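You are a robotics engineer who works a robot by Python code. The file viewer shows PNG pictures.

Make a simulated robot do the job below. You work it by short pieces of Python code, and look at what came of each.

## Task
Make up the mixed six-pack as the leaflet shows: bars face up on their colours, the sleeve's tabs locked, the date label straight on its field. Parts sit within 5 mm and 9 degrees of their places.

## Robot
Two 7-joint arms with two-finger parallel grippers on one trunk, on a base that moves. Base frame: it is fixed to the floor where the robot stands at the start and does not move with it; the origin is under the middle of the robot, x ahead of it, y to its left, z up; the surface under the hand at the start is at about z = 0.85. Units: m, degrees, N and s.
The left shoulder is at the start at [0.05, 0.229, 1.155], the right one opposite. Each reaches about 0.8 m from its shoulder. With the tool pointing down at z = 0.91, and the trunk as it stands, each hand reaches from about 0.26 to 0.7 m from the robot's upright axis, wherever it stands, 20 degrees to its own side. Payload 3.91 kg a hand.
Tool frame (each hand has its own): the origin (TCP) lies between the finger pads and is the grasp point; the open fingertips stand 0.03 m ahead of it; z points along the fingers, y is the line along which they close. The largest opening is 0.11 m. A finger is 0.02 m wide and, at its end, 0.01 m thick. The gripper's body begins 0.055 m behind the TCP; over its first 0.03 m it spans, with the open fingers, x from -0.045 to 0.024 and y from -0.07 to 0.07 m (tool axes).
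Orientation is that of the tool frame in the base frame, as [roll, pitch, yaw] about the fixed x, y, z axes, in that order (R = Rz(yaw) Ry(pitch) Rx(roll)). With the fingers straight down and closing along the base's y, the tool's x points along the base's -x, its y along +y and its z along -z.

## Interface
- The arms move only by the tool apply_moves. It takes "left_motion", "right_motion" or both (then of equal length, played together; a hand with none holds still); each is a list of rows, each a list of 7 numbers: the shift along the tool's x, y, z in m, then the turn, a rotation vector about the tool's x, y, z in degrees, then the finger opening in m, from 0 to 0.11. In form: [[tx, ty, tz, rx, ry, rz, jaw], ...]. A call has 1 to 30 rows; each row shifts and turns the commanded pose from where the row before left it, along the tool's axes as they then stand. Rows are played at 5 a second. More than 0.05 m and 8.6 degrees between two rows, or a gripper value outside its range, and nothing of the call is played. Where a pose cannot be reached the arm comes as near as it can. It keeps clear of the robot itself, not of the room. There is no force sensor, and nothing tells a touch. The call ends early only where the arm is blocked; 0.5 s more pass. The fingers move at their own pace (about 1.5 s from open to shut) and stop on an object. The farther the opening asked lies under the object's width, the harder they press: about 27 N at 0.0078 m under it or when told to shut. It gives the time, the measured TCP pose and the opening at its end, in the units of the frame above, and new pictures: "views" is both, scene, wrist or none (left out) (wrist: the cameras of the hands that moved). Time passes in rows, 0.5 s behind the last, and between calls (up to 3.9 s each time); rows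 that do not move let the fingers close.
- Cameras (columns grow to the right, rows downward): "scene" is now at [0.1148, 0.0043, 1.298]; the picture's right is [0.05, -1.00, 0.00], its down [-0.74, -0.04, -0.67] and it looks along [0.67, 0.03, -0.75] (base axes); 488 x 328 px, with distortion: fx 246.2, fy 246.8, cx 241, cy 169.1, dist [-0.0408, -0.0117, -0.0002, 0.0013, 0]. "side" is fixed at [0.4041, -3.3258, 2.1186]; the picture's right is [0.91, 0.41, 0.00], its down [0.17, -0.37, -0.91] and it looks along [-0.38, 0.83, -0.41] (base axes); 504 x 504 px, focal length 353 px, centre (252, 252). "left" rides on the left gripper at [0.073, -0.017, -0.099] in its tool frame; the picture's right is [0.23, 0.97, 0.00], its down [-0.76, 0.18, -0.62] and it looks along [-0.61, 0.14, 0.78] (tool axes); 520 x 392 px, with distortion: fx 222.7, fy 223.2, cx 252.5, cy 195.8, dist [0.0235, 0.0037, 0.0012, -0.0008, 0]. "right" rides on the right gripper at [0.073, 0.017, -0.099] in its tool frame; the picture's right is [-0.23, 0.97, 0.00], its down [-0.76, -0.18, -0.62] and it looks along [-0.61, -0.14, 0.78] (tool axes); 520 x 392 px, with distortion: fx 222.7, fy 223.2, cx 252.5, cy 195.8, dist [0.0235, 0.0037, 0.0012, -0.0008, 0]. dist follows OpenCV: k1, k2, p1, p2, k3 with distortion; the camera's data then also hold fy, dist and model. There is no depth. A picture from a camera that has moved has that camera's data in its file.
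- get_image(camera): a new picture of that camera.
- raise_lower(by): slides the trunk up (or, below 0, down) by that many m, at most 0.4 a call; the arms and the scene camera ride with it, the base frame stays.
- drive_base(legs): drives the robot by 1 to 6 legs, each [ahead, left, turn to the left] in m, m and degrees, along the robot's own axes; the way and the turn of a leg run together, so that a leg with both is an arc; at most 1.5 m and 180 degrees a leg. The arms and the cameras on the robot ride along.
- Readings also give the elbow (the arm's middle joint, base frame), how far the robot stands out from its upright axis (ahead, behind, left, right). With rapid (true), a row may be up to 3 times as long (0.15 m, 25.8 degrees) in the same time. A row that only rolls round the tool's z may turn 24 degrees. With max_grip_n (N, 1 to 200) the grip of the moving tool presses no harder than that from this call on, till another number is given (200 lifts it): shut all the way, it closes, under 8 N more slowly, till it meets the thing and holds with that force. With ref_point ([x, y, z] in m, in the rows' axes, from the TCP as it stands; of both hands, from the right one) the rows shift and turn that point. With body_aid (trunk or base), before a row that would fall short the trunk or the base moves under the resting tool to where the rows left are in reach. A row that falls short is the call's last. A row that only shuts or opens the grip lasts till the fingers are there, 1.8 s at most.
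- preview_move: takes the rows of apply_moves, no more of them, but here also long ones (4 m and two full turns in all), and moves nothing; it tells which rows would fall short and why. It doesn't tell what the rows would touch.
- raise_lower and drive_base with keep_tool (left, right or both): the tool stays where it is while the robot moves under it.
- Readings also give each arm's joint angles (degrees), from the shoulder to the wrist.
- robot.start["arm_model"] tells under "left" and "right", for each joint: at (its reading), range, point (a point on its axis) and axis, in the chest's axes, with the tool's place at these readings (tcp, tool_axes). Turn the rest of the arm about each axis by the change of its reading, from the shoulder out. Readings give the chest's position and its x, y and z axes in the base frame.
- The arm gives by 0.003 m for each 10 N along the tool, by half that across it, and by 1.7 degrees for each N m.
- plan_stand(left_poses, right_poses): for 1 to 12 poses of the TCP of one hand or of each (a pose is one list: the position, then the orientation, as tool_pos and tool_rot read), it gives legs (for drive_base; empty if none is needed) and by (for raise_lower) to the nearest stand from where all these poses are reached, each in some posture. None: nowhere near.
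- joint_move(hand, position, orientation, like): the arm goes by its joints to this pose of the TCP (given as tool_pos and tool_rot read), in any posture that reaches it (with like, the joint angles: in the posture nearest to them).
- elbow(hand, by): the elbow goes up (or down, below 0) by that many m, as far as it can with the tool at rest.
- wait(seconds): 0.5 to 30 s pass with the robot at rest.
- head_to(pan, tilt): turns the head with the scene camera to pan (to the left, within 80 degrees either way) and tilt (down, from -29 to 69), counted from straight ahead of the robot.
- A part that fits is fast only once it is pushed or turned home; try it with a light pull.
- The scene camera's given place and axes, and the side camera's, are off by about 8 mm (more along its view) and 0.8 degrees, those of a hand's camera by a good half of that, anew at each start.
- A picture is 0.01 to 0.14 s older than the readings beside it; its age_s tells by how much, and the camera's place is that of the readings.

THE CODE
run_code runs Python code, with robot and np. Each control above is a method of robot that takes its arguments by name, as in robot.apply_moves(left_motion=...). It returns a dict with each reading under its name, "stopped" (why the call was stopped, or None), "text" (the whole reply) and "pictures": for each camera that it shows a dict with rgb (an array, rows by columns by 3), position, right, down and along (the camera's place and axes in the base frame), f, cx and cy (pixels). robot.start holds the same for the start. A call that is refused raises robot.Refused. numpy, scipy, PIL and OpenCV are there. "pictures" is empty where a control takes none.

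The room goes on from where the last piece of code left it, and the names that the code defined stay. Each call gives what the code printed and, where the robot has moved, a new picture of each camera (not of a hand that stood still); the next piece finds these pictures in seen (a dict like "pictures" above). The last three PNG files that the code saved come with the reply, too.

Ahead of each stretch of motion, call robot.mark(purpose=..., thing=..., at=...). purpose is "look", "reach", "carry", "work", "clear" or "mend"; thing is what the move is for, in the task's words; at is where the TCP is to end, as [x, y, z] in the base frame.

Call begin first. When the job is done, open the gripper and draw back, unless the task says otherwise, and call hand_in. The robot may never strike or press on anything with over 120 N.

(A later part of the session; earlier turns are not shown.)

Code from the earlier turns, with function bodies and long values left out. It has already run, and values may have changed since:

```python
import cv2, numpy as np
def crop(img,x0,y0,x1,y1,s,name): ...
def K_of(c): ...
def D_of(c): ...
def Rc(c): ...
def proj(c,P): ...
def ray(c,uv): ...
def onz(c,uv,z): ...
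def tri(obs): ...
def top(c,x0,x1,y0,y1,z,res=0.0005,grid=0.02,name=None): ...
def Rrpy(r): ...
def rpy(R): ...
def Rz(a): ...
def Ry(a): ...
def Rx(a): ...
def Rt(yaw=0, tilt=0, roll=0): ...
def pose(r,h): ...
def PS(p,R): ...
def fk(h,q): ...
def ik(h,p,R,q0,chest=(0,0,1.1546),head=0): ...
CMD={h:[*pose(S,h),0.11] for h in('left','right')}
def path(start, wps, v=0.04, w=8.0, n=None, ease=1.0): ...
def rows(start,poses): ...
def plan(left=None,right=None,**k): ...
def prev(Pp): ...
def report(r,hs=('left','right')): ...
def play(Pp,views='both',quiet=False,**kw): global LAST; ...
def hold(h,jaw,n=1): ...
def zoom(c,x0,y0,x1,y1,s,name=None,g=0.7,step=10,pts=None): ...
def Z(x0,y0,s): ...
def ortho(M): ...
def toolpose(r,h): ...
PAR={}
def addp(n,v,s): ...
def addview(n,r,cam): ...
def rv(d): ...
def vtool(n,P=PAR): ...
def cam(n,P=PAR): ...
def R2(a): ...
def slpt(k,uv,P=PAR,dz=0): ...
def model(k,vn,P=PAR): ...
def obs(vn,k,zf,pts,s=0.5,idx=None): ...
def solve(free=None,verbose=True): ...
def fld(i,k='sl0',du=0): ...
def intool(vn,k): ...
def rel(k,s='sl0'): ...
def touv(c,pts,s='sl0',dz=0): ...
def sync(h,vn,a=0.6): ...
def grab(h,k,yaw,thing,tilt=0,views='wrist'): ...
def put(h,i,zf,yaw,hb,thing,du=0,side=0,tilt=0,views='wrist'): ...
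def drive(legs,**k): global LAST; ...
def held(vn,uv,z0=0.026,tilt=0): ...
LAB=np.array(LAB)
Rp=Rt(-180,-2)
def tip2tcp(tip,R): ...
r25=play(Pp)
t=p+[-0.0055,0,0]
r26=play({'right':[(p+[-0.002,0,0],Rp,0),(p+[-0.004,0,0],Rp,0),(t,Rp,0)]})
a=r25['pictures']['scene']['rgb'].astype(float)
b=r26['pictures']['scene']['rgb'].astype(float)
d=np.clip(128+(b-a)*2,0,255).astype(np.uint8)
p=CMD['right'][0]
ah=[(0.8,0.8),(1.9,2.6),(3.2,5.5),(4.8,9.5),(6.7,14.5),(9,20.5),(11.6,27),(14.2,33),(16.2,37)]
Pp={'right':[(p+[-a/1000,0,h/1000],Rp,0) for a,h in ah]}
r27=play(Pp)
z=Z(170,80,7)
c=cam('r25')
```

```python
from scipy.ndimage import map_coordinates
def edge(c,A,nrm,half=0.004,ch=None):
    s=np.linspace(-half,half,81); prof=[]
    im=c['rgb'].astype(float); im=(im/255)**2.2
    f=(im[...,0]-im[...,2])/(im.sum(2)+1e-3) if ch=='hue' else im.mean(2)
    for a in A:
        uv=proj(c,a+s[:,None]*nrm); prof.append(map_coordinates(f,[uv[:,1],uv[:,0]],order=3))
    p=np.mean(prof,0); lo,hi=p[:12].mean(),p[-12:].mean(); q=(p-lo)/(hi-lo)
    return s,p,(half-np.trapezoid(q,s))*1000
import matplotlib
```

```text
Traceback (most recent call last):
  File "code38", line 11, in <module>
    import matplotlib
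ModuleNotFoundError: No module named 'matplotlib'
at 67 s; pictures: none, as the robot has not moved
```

```python
def edge(c,A,nrm,half=0.003):
    s=np.linspace(-half,half,61); prof=[]
    im=c['rgb'].astype(float)
    for a in A:
        uv=proj(c,a+s[:,None]*nrm); prof.append([map_coordinates(im[...,k],[uv[:,1],uv[:,0]],order=1) for k in range(3)])
    p=np.mean(prof,0); out=[]
    for f in (p.mean(0),p[0]-p[2]):
        lo,hi=f[:8].mean(),f[-8:].mean(); q=(f-lo)/(hi-lo); out.append((half-q.sum()*(s[1]-s[0])+(s[1]-s[0])/2*(q[0]+q[-1]))*1000)
    return np.array(out),p
for vn,u0,u1 in [('r4',0.064,0.075),('r5',0.064,0.075),('l10',0.064,0.072),('l11',0.064,0.072),('l20',0.075,0.115),('l21',0.07,0.105),('r22',0.075,0.115),('r23',0.07,0.11),('r0',0.10,0.2),('r27',0.20,0.21)]:
    c=cam(vn); o=[]
    for sgn in(1,-1):
        A=slpt('sl0',[[u,sgn*0.055] for u in np.linspace(u0,u1,30)]); e,p=edge(c,A,np.array([0,sgn,0.]),0.003 if vn!='r0' else 0.006); o.append(e)
    print(vn,np.round(o,2).tolist(),'width',(110+o[0]+o[1]).round(2))
# bar length in the same way
for vn,k in [('r1','hB'),('l1','cA'),('l8','hA'),('l12','cB'),('l17','tA'),('r18','tB'),('l15','H2'),('l14','H2')]:
    c=cam(vn); b=PAR[k]; d=np.r_[R2(b[2])[:,0],0]; w=np.r_[R2(b[2])[:,1],0]; ctr=model(k,vn).mean(0); o=[]
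    for sgn in(1,-1):
        e,p=edge(c,[ctr+sgn*0.0515*d+a*w for a in np.linspace(-0.012,0.012,20)],sgn*d,0.0025); o.append(e[0])
    print(vn,k,np.round(o,2),103+sum(o))
zoom(cam('l21'),150,95,200,160,16,'a.png',g=0.6,step=5)
zoom(cam('r5'),310,100,365,185,13,'b.png',g=0.6,step=5);
```

```text
r4 [[-0.77, -0.18], [-0.15, -0.11]] width [109.08 109.71]
r5 [[-0.5, -0.03], [-0.55, -0.58]] width [108.95 109.39]
l10 [[-0.09, -0.15], [-0.55, -0.05]] width [109.37 109.8 ]
l11 [[-0.15, -0.39], [0.01, 0.23]] width [109.86 109.84]
l20 [[-0.48, -0.02], [0.43, 0.41]] width [109.95 110.38]
l21 [[0.02, 0.17], [-0.67, -0.22]] width [109.34 109.95]
r22 [[0.6, 0.41], [-1.12, -0.51]] width [109.48 109.9 ]
r23 [[1.43, 1.01], [-1.95, -0.95]] width [109.47 110.06]
r0 [[-0.44, -0.16], [-0.97, 0.06]] width [108.59 109.91]
r27 [[2.46, 1.48], [-5.58, -1.34]] width [106.88 110.14]
r1 hB [652.65   0.41] 756.0584531327034
l1 cA [-0.17  0.18] 103.01007102621547
l8 hA [0.58 0.17] 103.7478552950851
l12 cB [0.47 0.28] 103.74795223986241
l17 tA [ 0.65 -0.14] 103.50821815994942
r18 tB [0.51 1.46] 104.96939929196571
l15 H2 [0.47 0.38] 103.84672743045243
l14 H2 [0.49 0.13] 103.62029535475068
at 67 s; pictures: a.png, b.png
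```

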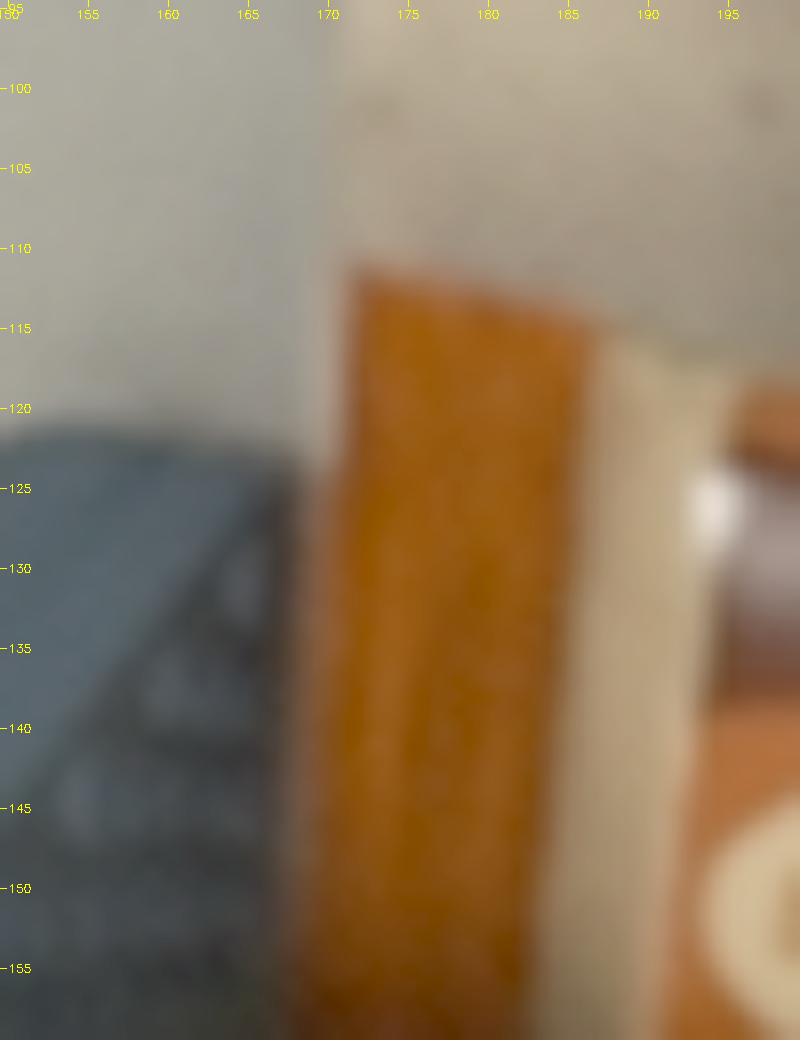

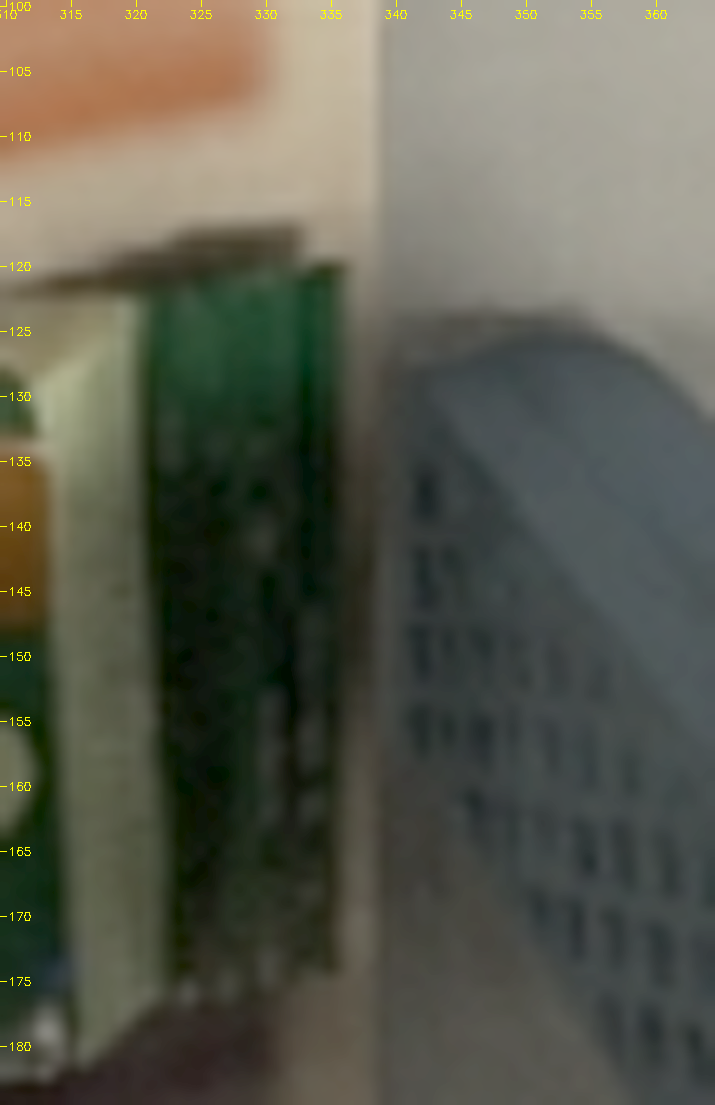

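```python
sync('right','r27',0.7)
R0=Rt(-180.3); Rg=Rx(2)@R0
XG=0.4452+0.200; YC=-0.0106+0.0013
t=tip2tcp([XG,YC-0.0015,0.8595],Rg); pr=CMD['right'][0]
Pp=plan(right=[([0.665,-0.022,0.912],Rt(-180,-1),0.11,0.01),(t,Rg,0.11,0.007)])
prev(Pp)
robot.mark(purpose='mend',thing='sleeve (grip its lid panel across)',at=list(map(float,t)))
r28=play(Pp)
r28['pictures']=dict(r28['pictures']); r28['pictures']['right']=robot.get_image(camera='right')['pictures']['right']
addview('r28',r28,'right')
zoom(cam('r28'),100,0,420,250,4,'a.png',step=20);
```

```text
right off mm [0.3 2.2 0.6] [ 0.23  0.05 -0.02]
{'right': 10}
every row is in reach
t 69.3 stopped None chest [0.1575, 0.0006, 1.158]
right [ 0.6442 -0.0131  0.8875] err mm [-1.  -1.3 -2. ] deg [-0.1   0.09  0.2 ] w 0.1101 q [78.2, 14.0, -87.9, 80.3, -100.3, 85.6, 66.4] elb [0.5039, -0.2828, 1.0979]
at 69 s; pictures: scene, right, side, a.png
```

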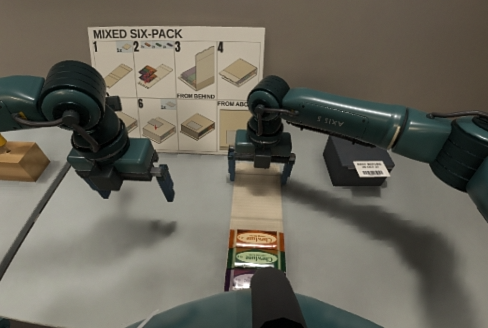

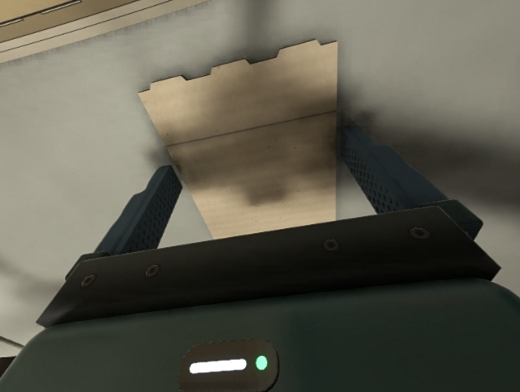

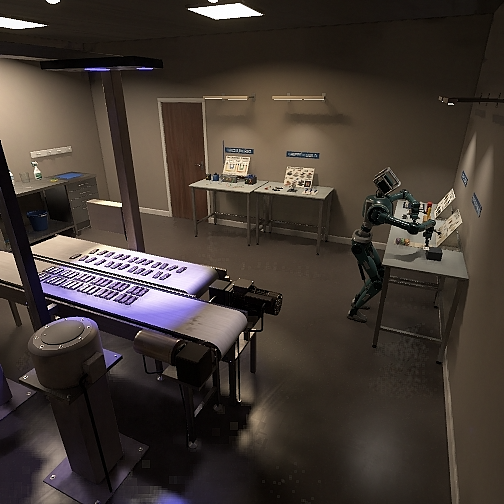

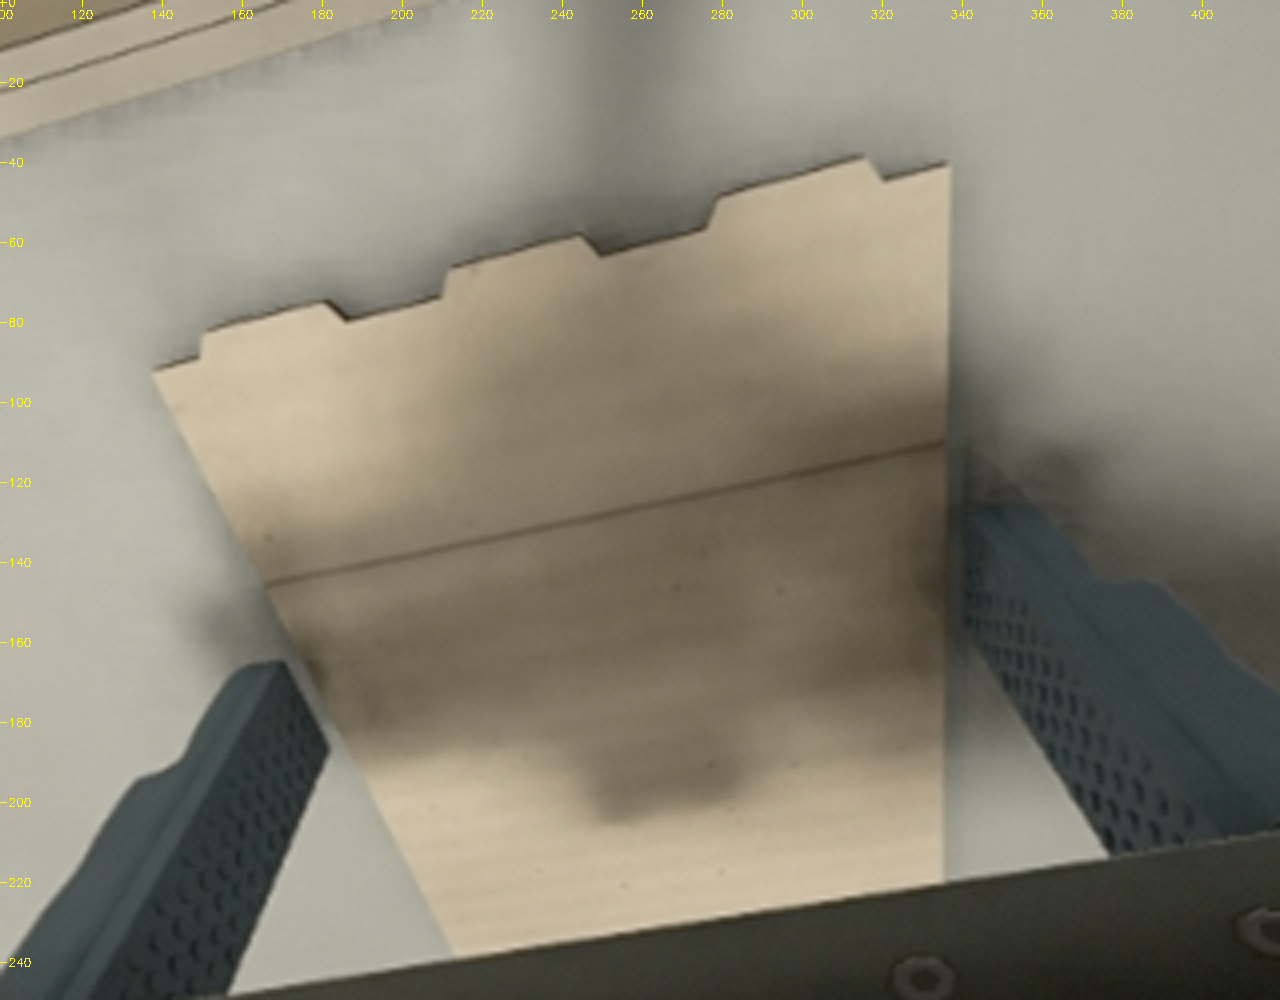

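```python
z=Z(100,0,4); c=cam('r28'); p,R=vtool('r28'); print(p,rpy(R))
pts=np.array([z(152,372),z(951,162),z(266,587),z(946,441),z(456,958),z(943,881)])
for dz in(-0.0008,0,0.0008):
    W=onz(c,pts,PAR['zs'][0]+dz); print(dz,W[:,:2].round(4).tolist(),'w',(W[0::2,1]-W[1::2,1]).round(4))
def onplane(c,uv,p0,n):
    d=ray(c,uv); t=((p0-c['position'])@n)/(d@n); return c['position']+d*t[:,None]
F=onplane(c,[z(283,661),z(330,748),z(966,514),z(965,628)],p+R@[0,0,0.03],R[:,2]); print('pads world',F,'tool',(F-p)@R)
addp('sl1',[0.4452,-0.0096,-0.1],[.005,.005,2]); PAR['sg'][5]=0.0605; 
addp('pt_f',slpt('sl1',[[0.2534,0.055],[0.2534,-0.055]]).ravel(),0.001)
```

```text
[ 0.6441 -0.0125  0.8882] [-178.1267    0.1529   -0.1472]
-0.0008 [[0.6981, 0.0457], [0.6974, -0.066], [0.6634, 0.0456], [0.6631, -0.0656], [0.5657, 0.0465], [0.5697, -0.0646]] w [0.1117 0.1112 0.1111]
0 [[0.6982, 0.0452], [0.6976, -0.0658], [0.6637, 0.0452], [0.6634, -0.0654], [0.5666, 0.046], [0.5705, -0.0644]] w [0.1111 0.1106 0.1105]
0.0008 [[0.6983, 0.0448], [0.6977, -0.0656], [0.664, 0.0447], [0.6638, -0.0652], [0.5675, 0.0456], [0.5714, -0.0643]] w [0.1104 0.1099 0.1098]
pads world [[ 0.6539  0.044   0.86  ]
 [ 0.6354  0.044   0.8601]
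 [ 0.6537 -0.0671  0.8564]
 [ 0.6341 -0.0671  0.8564]] tool [[ 0.0098 -0.0556  0.03  ]
 [-0.0088 -0.0555  0.03  ]
 [ 0.0098  0.0556  0.03  ]
 [-0.0098  0.0557  0.03  ]]
at 69 s; pictures: none, as the robot has not moved
```

```python
PAR['sl1']=np.array([0.4447,-0.0086,-0.42])
p,R=vtool('r28'); CMD['right']=[p+[0,0,-0.0005],CMD['right'][1],0.11]
ref=np.array([0,0.055,0.03])   # inner edge of the right-hand-side fingertip
q0=CMD['right'][0]+CMD['right'][1]@ref; print(q0)
def at_ref(q,R,ref): return np.array(q)-R@ref
R0=Rt(-180.15); seq=[]
for dy,zz_,ro in [(0,0.8525,2),(0.0003,0.8502,2),(0.0015,0.8497,2),(0.0028,0.8497,1.9),(0.0034,0.8497,1.3),(0.0038,0.8496,0.6),(0.0041,0.8493,0),(0.0042,0.8489,-0.1)]:
    Rk=Rx(ro)@R0; seq.append((at_ref([q0[0],q0[1]+dy,zz_],Rk,ref),Rk,0.11))
robot.mark(purpose='reach',thing="sleeve's lid panel",at=list(map(float,seq[-1][0])))
r29=play({'right':seq})
addview('r29',r29,'right'); print(vtool('r29')[0],rpy(vtool('r29')[1]))
zoom(cam('r29'),140,125,220,215,11,'a.png',g=0.5)
zoom(cam('r29'),305,90,385,190,10,'b.png',g=0.5)
zoom(cam('r29'),100,0,420,250,4,'c.png',step=20);
```

```text
[ 0.6438 -0.0664  0.8558]
t 71.0 stopped None chest [0.1573, 0.0005, 1.158]
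right [ 0.645  -0.007   0.8806] err mm [1.  0.2 1.8] deg [-0.1   0.    0.05] w 0.1101 q [78.1, 11.6, -89.1, 77.9, -101.2, 86.3, 66.6] elb [0.506, -0.2692, 1.0905]
[ 0.6452 -0.0066  0.8799] [179.7943  -0.0016  -0.1212]
at 71 s; pictures: scene, right, side, a.png, b.png, c.png
```

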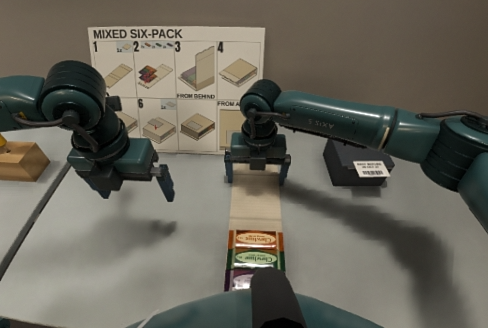

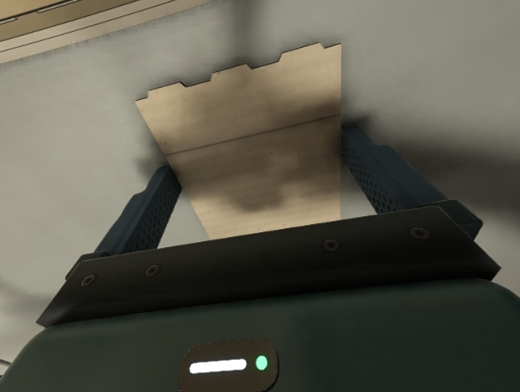

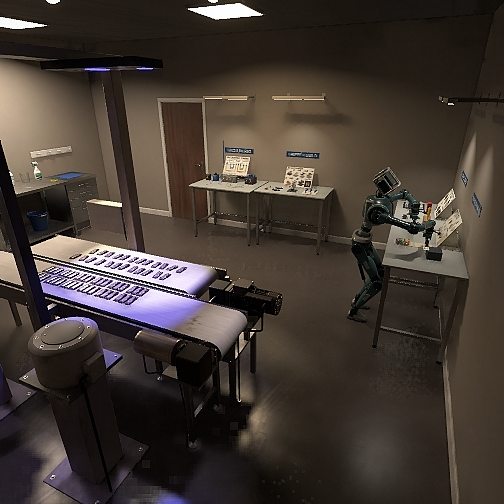

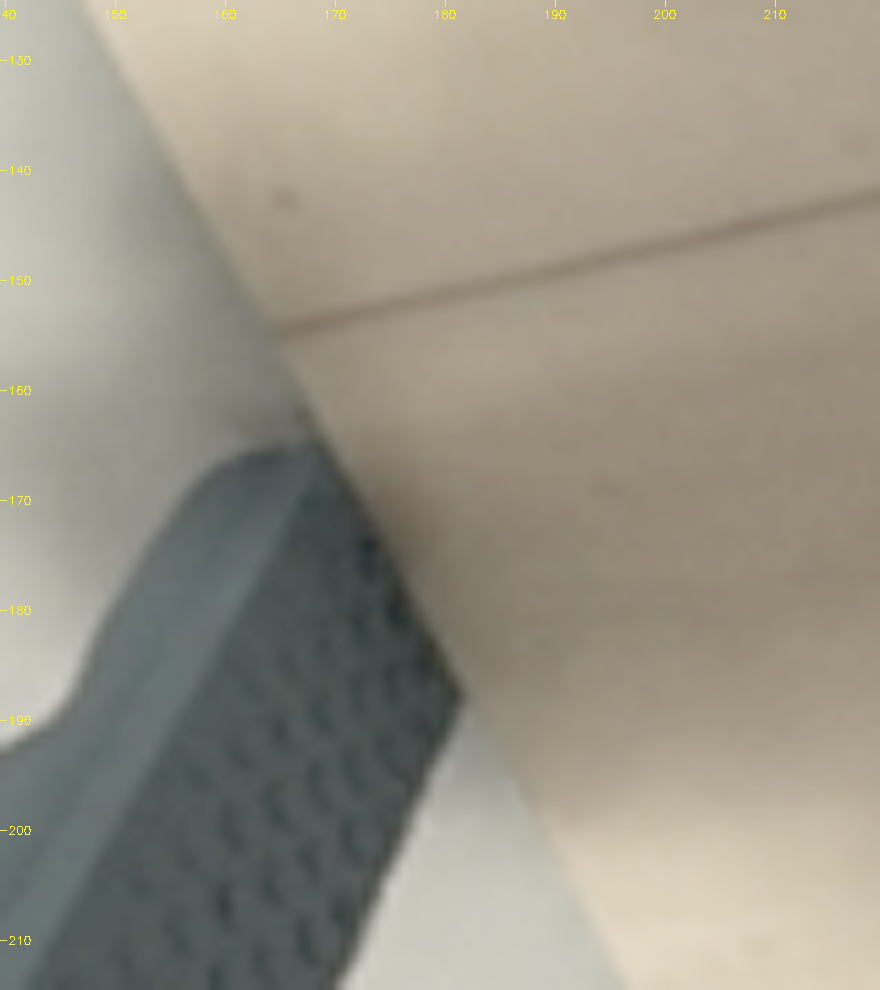

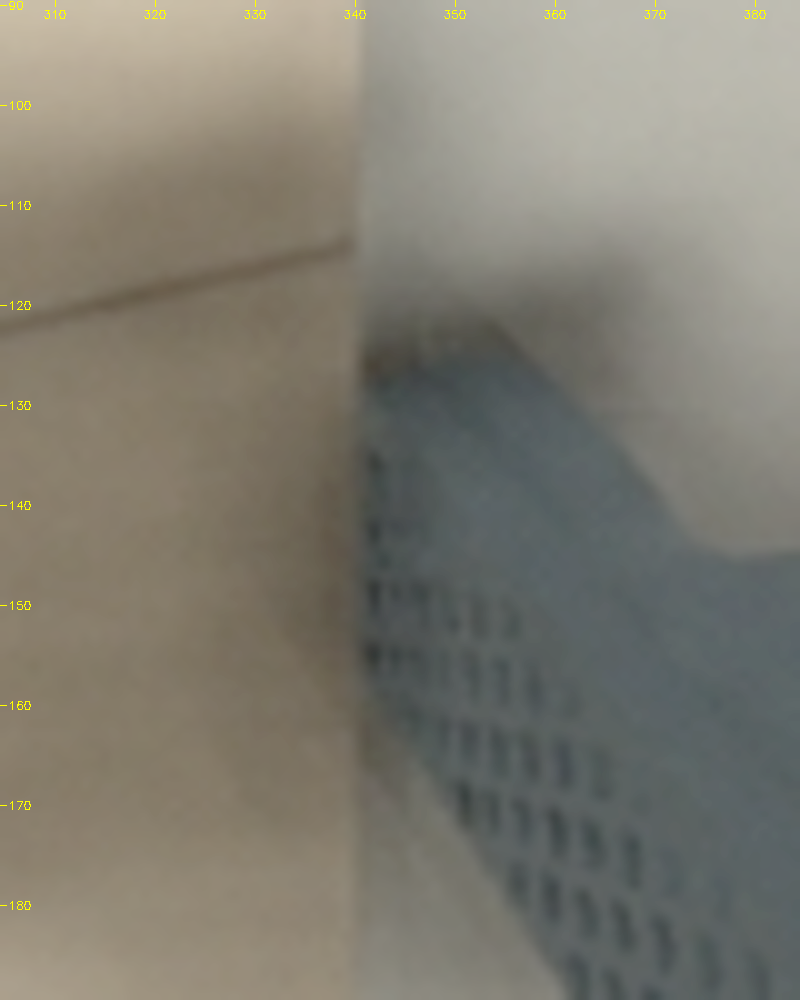

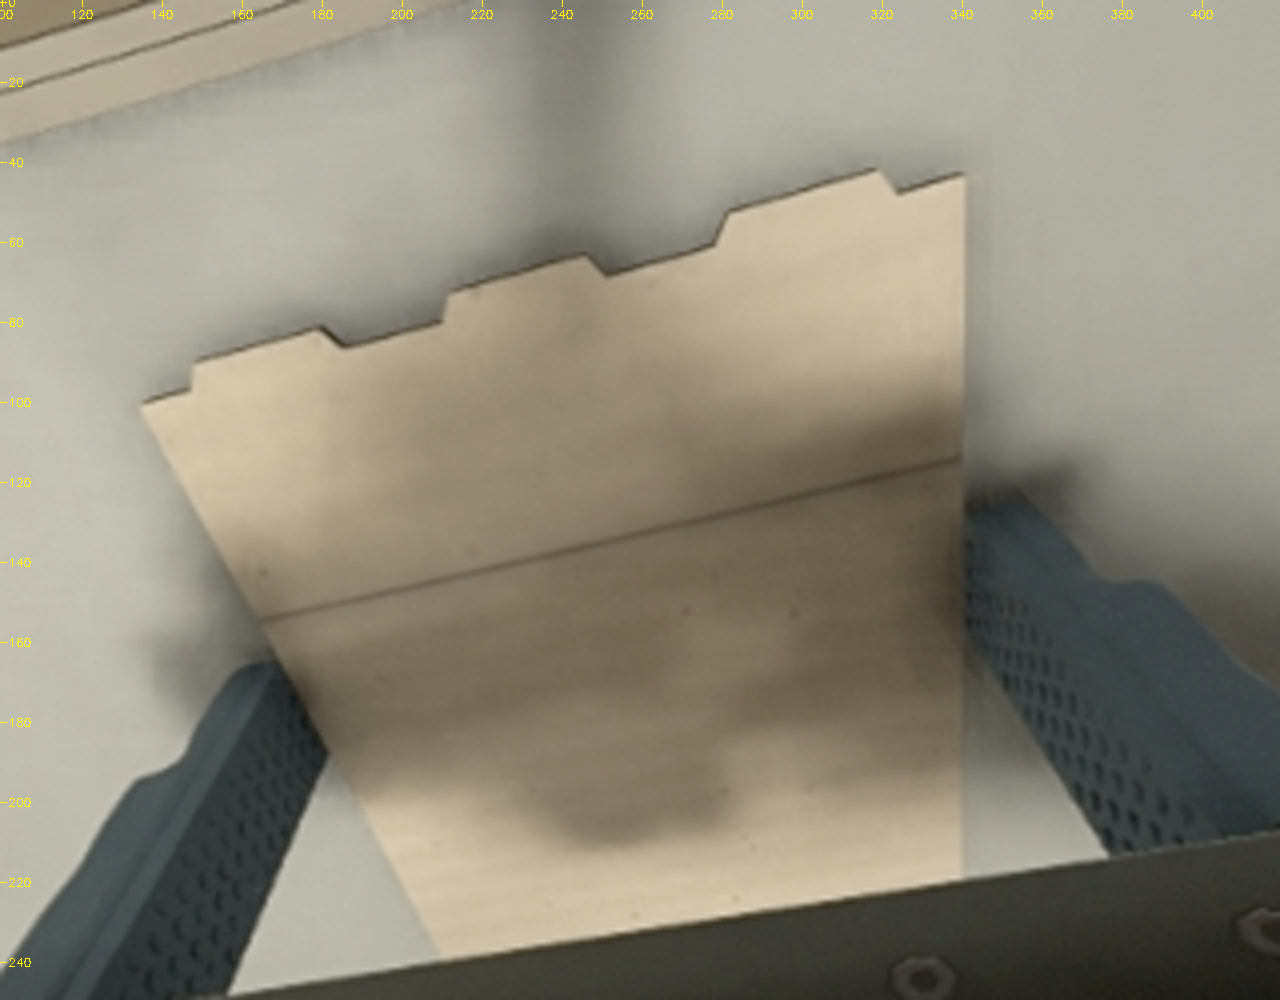

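```python
robot.mark(purpose='reach',thing="sleeve's lid panel",at=list(map(float,CMD['right'][0])))
r30=play(hold('right',0.0),views='wrist',max_grip_n=9)
X1=0.4447+0.0605; Z1=0.851; LW=0.0365; LT=0.122; LF=0.0373
pc=CMD['right'][0]; tip0=pc+CMD['right'][1]@[0,0,0.03]; yg=tip0[1]; rg=tip0[0]+0.0006-X1-LW
def chain(t1,t2,r,n=0.):
    a=np.radians(t1); b=np.radians(t1+t2)
    return np.array([X1+LW*np.cos(a)+r*np.cos(b)-n*np.sin(b),0,Z1+LW*np.sin(a)+r*np.sin(b)+n*np.cos(b)])
seqR=[]
for th in [1.5,6,13,21,29,37,44,48.5,50]:
    R=Rt(-180.15,-th); q=chain(0.6*th,0.4*th,rg,-0.0012); q[1]=yg; q[0]-=0.0006*(th<10); seqR.append((tip2tcp(q,R),R,0.0))
print(chain(30,20,LT+LF),seqR[-1][0])
RL=Rt(180,0)
seqL=path(CMD['left'],[(tip2tcp([0.62,0.19,0.95],RL),Rt(180,-2),0.062,0.022),(tip2tcp([0.69,0.10,0.948],RL),RL,0.062,0.04),(tip2tcp([0.693,0.015,0.946],RL),RL,0.062,0.04),(tip2tcp([0.681,yg,0.945],RL),RL,0.062,0.025),(tip2tcp([0.66,yg,0.945],RL),RL,0.062,0.015)])
seqR+= [seqR[-1]]*(len(seqL)-len(seqR))
for a,b in zip(seqL,seqR): print(a[0].round(3),b[0].round(3))
Pp={'left':seqL,'right':seqR}; prev(Pp)
```

```text
t 71.6 stopped None chest [0.1573, 0.0007, 1.158]
right [ 0.645  -0.0071  0.8805] err mm [1.  0.1 1.7] deg [0.   0.   0.05] w 0.1091 q [78.1, 11.7, -89.1, 78.0, -101.2, 86.2, 66.6] elb [0.5083, -0.2712, 1.0953]
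[0.6392 0.     0.9913] [ 0.5809 -0.0072  0.9666]
[0.529 0.21  0.976] [ 0.643 -0.007  0.883]
[0.548 0.208 0.978] [ 0.64  -0.007  0.893]
[0.568 0.205 0.979] [ 0.635 -0.007  0.907]
[0.588 0.2   0.98 ] [ 0.627 -0.007  0.923]
[0.609 0.194 0.98 ] [ 0.616 -0.007  0.937]
[0.632 0.184 0.98 ] [ 0.604 -0.007  0.95 ]
[0.661 0.157 0.979] [ 0.592 -0.007  0.959]
[0.684 0.121 0.978] [ 0.584 -0.007  0.965]
[0.691 0.086 0.978] [ 0.581 -0.007  0.967]
[0.692 0.045 0.977] [ 0.581 -0.007  0.967]
[0.693 0.012 0.976] [ 0.581 -0.007  0.967]
[ 0.681 -0.007  0.975] [ 0.581 -0.007  0.967]
[ 0.668 -0.007  0.975] [ 0.581 -0.007  0.967]
[ 0.66  -0.007  0.975] [ 0.581 -0.007  0.967]
{'left': 14, 'right': 14}
every row is in reach
at 72 s; pictures: scene, side
```

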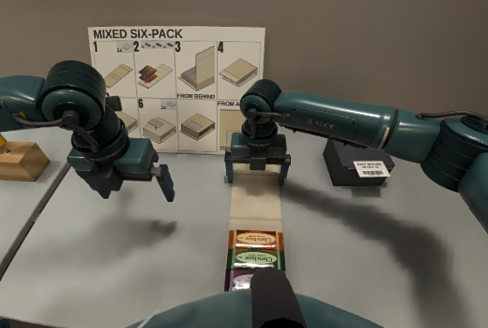

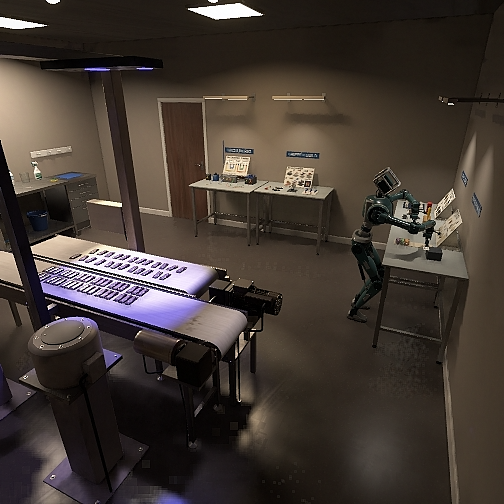

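```python
robot.mark(purpose='work',thing='sleeve (fold up)',at=list(map(float,seqR[-1][0])))
r31=play(Pp)
addview('r31',r31,'right');addview('l31',r31,'left')
zoom(r31['pictures']['side'],385,200,455,265,14,'c.png',g=1);
```

```text
t 75.5 stopped None chest [0.1575, -0.0011, 1.1563]
left [ 0.6597 -0.0074  0.9755] err mm [-0.3 -0.2  0.5] deg [ 0.3 -0.2 -0.1] w 0.0622 q [95.6, 9.0, -96.6, 74.7, -83.5, 86.0, 65.2] elb [0.5162, 0.2555, 1.1829]
right [ 0.5806 -0.0066  0.9673] err mm [-0.3  0.6  0.7] deg [-0.13  0.   -0.3 ] w 0.1091 q [89.3, 14.8, -103.1, 122.8, -144.6, 97.3, 110.6] elb [0.5114, -0.2881, 1.1474]
Traceback (most recent call last):
  File "code44", line 5, in <module>
    zoom(r31['pictures']['side'],385,200,455,265,14,'c.png',g=1);
         ~~~~~~~~~~~~~~~^^^^^^^^
KeyError: 'side'
at 76 s; pictures: scene, right, left, side
```

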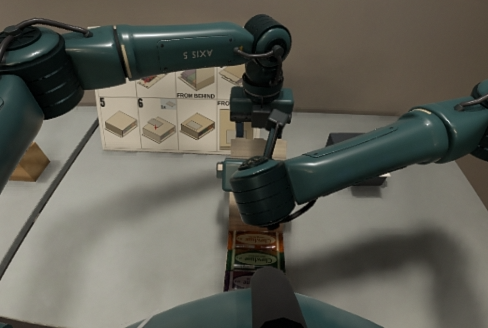

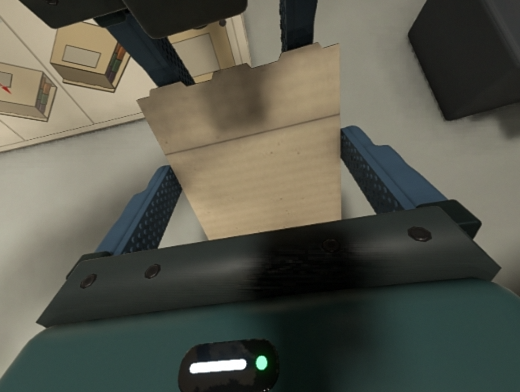

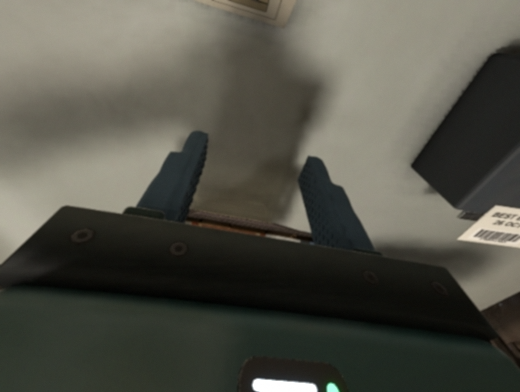

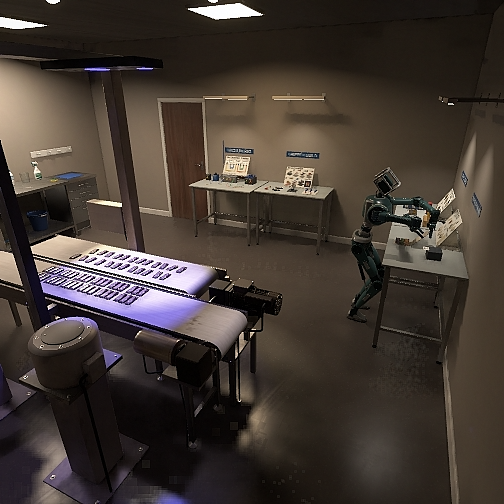

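```python
zoom(seen['side'],385,195,455,260,14,'a.png',g=1)
zoom(seen['right'],100,0,420,250,4,'b.png',step=20)
zoom(seen['scene'],200,100,320,300,6,'c.png',g=0.8);
```

```text
at 76 s; pictures: a.png, b.png, c.png
```

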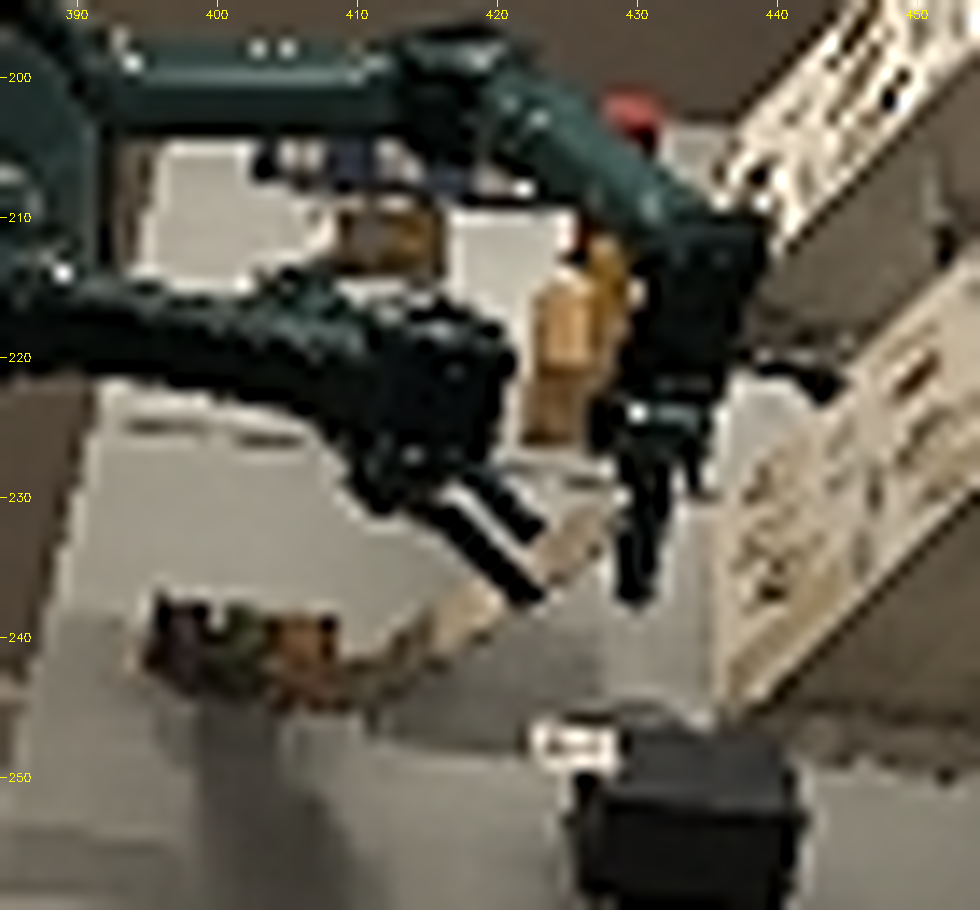

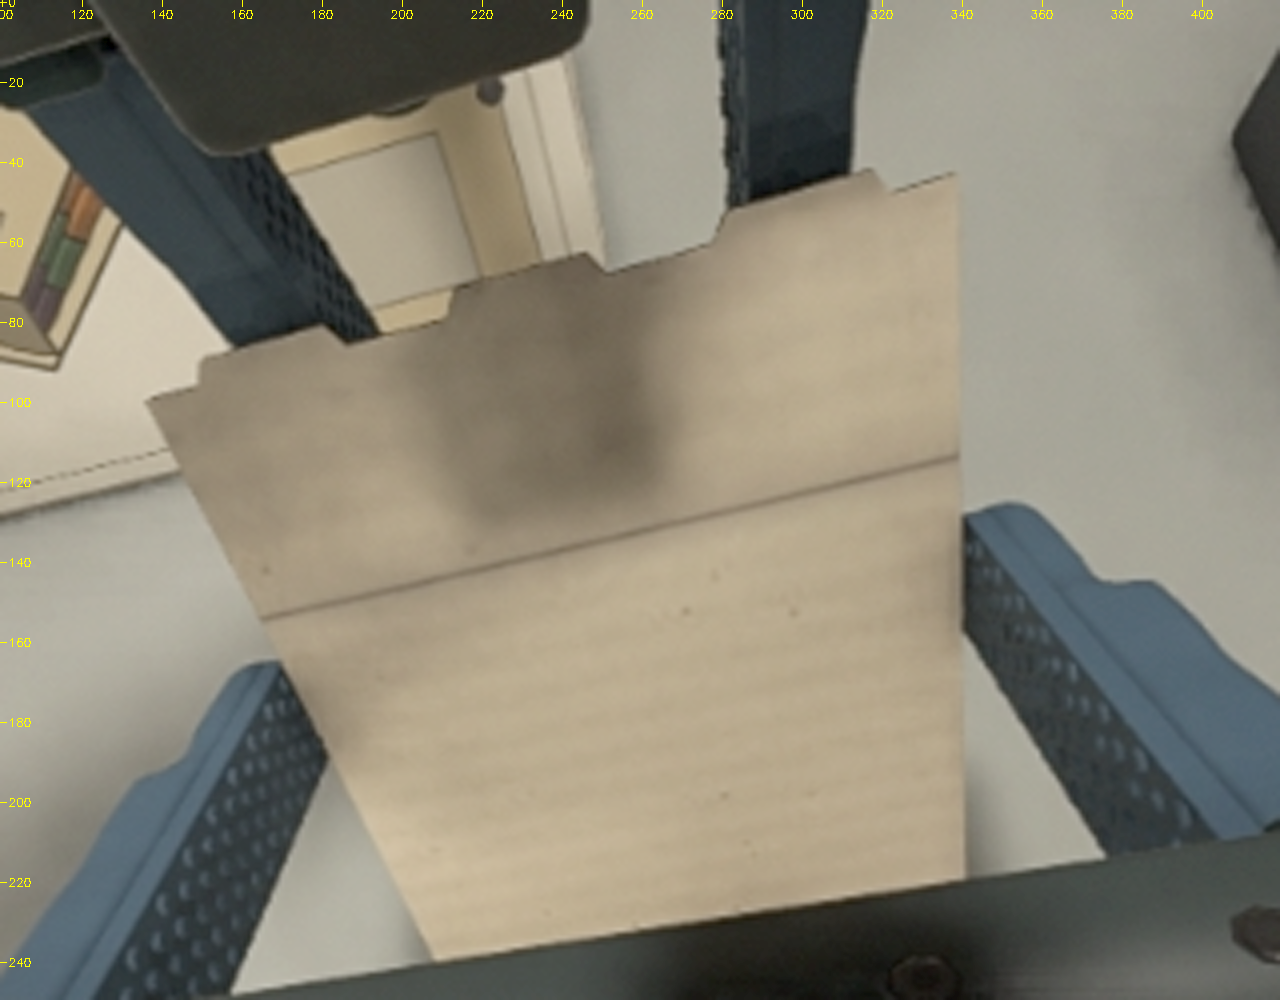

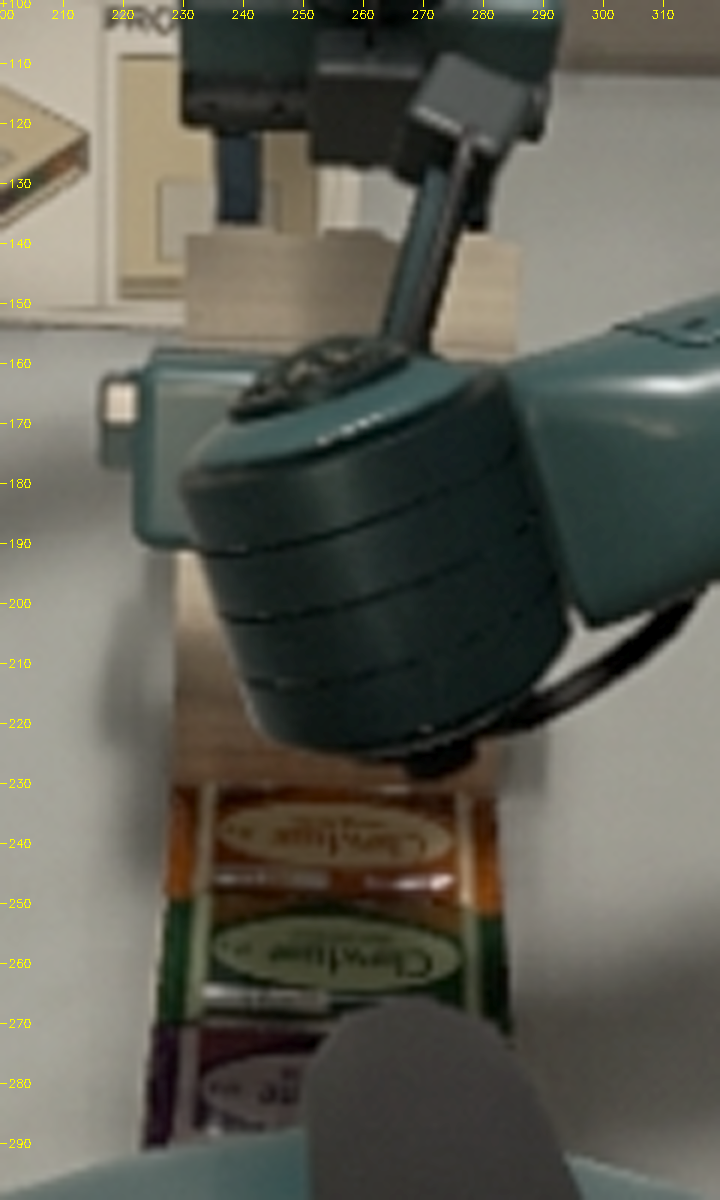

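```python
pr,R=CMD['right'][:2]
robot.mark(purpose='clear',thing="sleeve's lid panel",at=[0.55,-0.185,0.985])
play(hold('right',0.11),views='none',quiet=True)
Pp=plan(right=[(pr-R@[0,0,0.018],R,0.11,0.012),([0.556,-0.09,0.984],R,0.11),([0.55,-0.185,0.985],R,0.11)])
prev(Pp)
r32=play(Pp)
addview('r32',r32,'right')
```

```text
{'right': 8}
right hand would fall short: row 7, 8 (row 7: joint 4 at its end (1 is at the shoulder); short by 0.028 m and 0.0 degrees; the last pose is in reach with the trunk moved by 0.1 m; with body_aid the robot looks for a place from which the rows are in reach)
t 77.8 stopped None chest [0.1566, -0.0011, 1.1558]
right [ 0.5542 -0.137   0.9848] err mm [ 4.2 48.  -0.2] deg [ 0.06 -0.2  -0.07] w 0.1091 q [98.6, 41.9, -111.6, 144.0, -147.9, 89.9, 108.9] elb [0.448, -0.4238, 1.183]
at 78 s; pictures: scene, right, side
```

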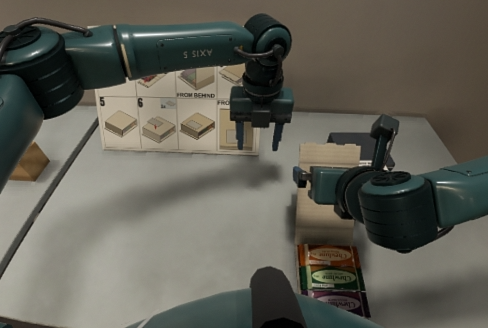

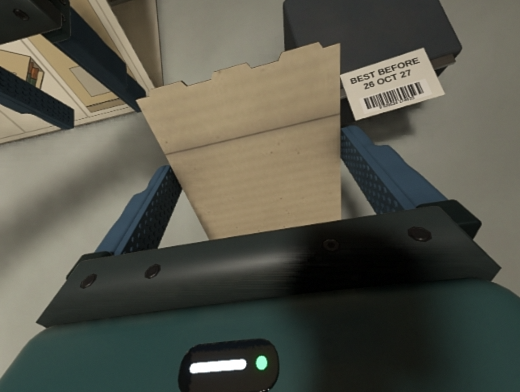

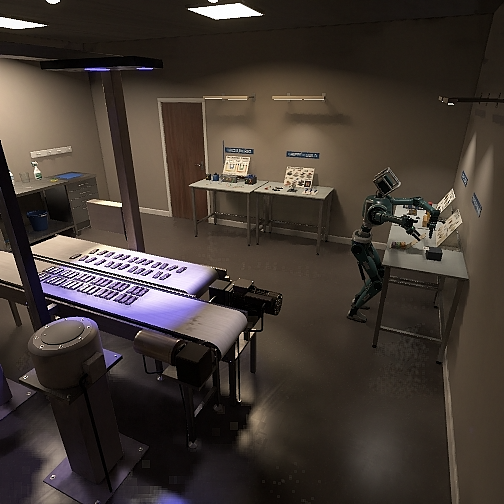

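```python
print(r32['text'])
print(robot.preview_move(right_motion=[[0,0,0,0,0,0,0.11]])['text'])
print(robot.preview_move(right_motion=[[0,0.004,0,0,0,0,0.11]])['text'])
addview('s32',r32,'scene')
zoom(cam('s32'),280,220,390,325,9,'a.png',g=0.8)
zoom(cam('r32'),300,0,480,150,6,'b.png',pts=proj(cam('r32'),LAB),step=20)
zoom(cam('r32'),100,0,420,250,4,'c.png',step=20);
```

```text
clock: 77.8
left_tool_pos: [0.6599, -0.0075, 0.975]
left_tool_rot: [-179.7, -0.2, -0.1]
left_width: 0.0622
left_joint angles: [95.6, 9.0, -96.5, 74.7, -83.4, 86.1, 65.2]
left_elbow: [0.5146, 0.2572, 1.1836]
right_tool_pos: [0.5542, -0.137, 0.9848]
right_tool_rot: [-179.9, -50.2, -0.3]
right_width: 0.1091
right_joint angles: [98.6, 41.9, -111.6, 144.0, -147.9, 89.9, 108.9]
right_elbow: [0.448, -0.4238, 1.183]
right hand out of reach, approached as far as the arm can: row 7 (row 7: joint 4 at its end (1 is at the shoulder); short by 0.03 m and 0.0 degrees)
right joints allow a turn about the tool's z of: [100.0, -310.0]
trunk travel left (down, up): [-0.377, 0.126]
robot x, y, heading: [0.1579, -0.0061, 0.1]
stands out: [0.603, 0.295, 0.32, 0.49]
chest position: [0.1566, -0.0011, 1.1558]
chest axes: [[1.0, -0.0017, 0.0], [0.0017, 1.0, 0.0001], [0.0, -0.0001, 1.0]]
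head pan, tilt: [2.9, 48.2]
every row is in reach
every row is in reach
at 78 s; pictures: scene, side, a.png, b.png, c.png
```

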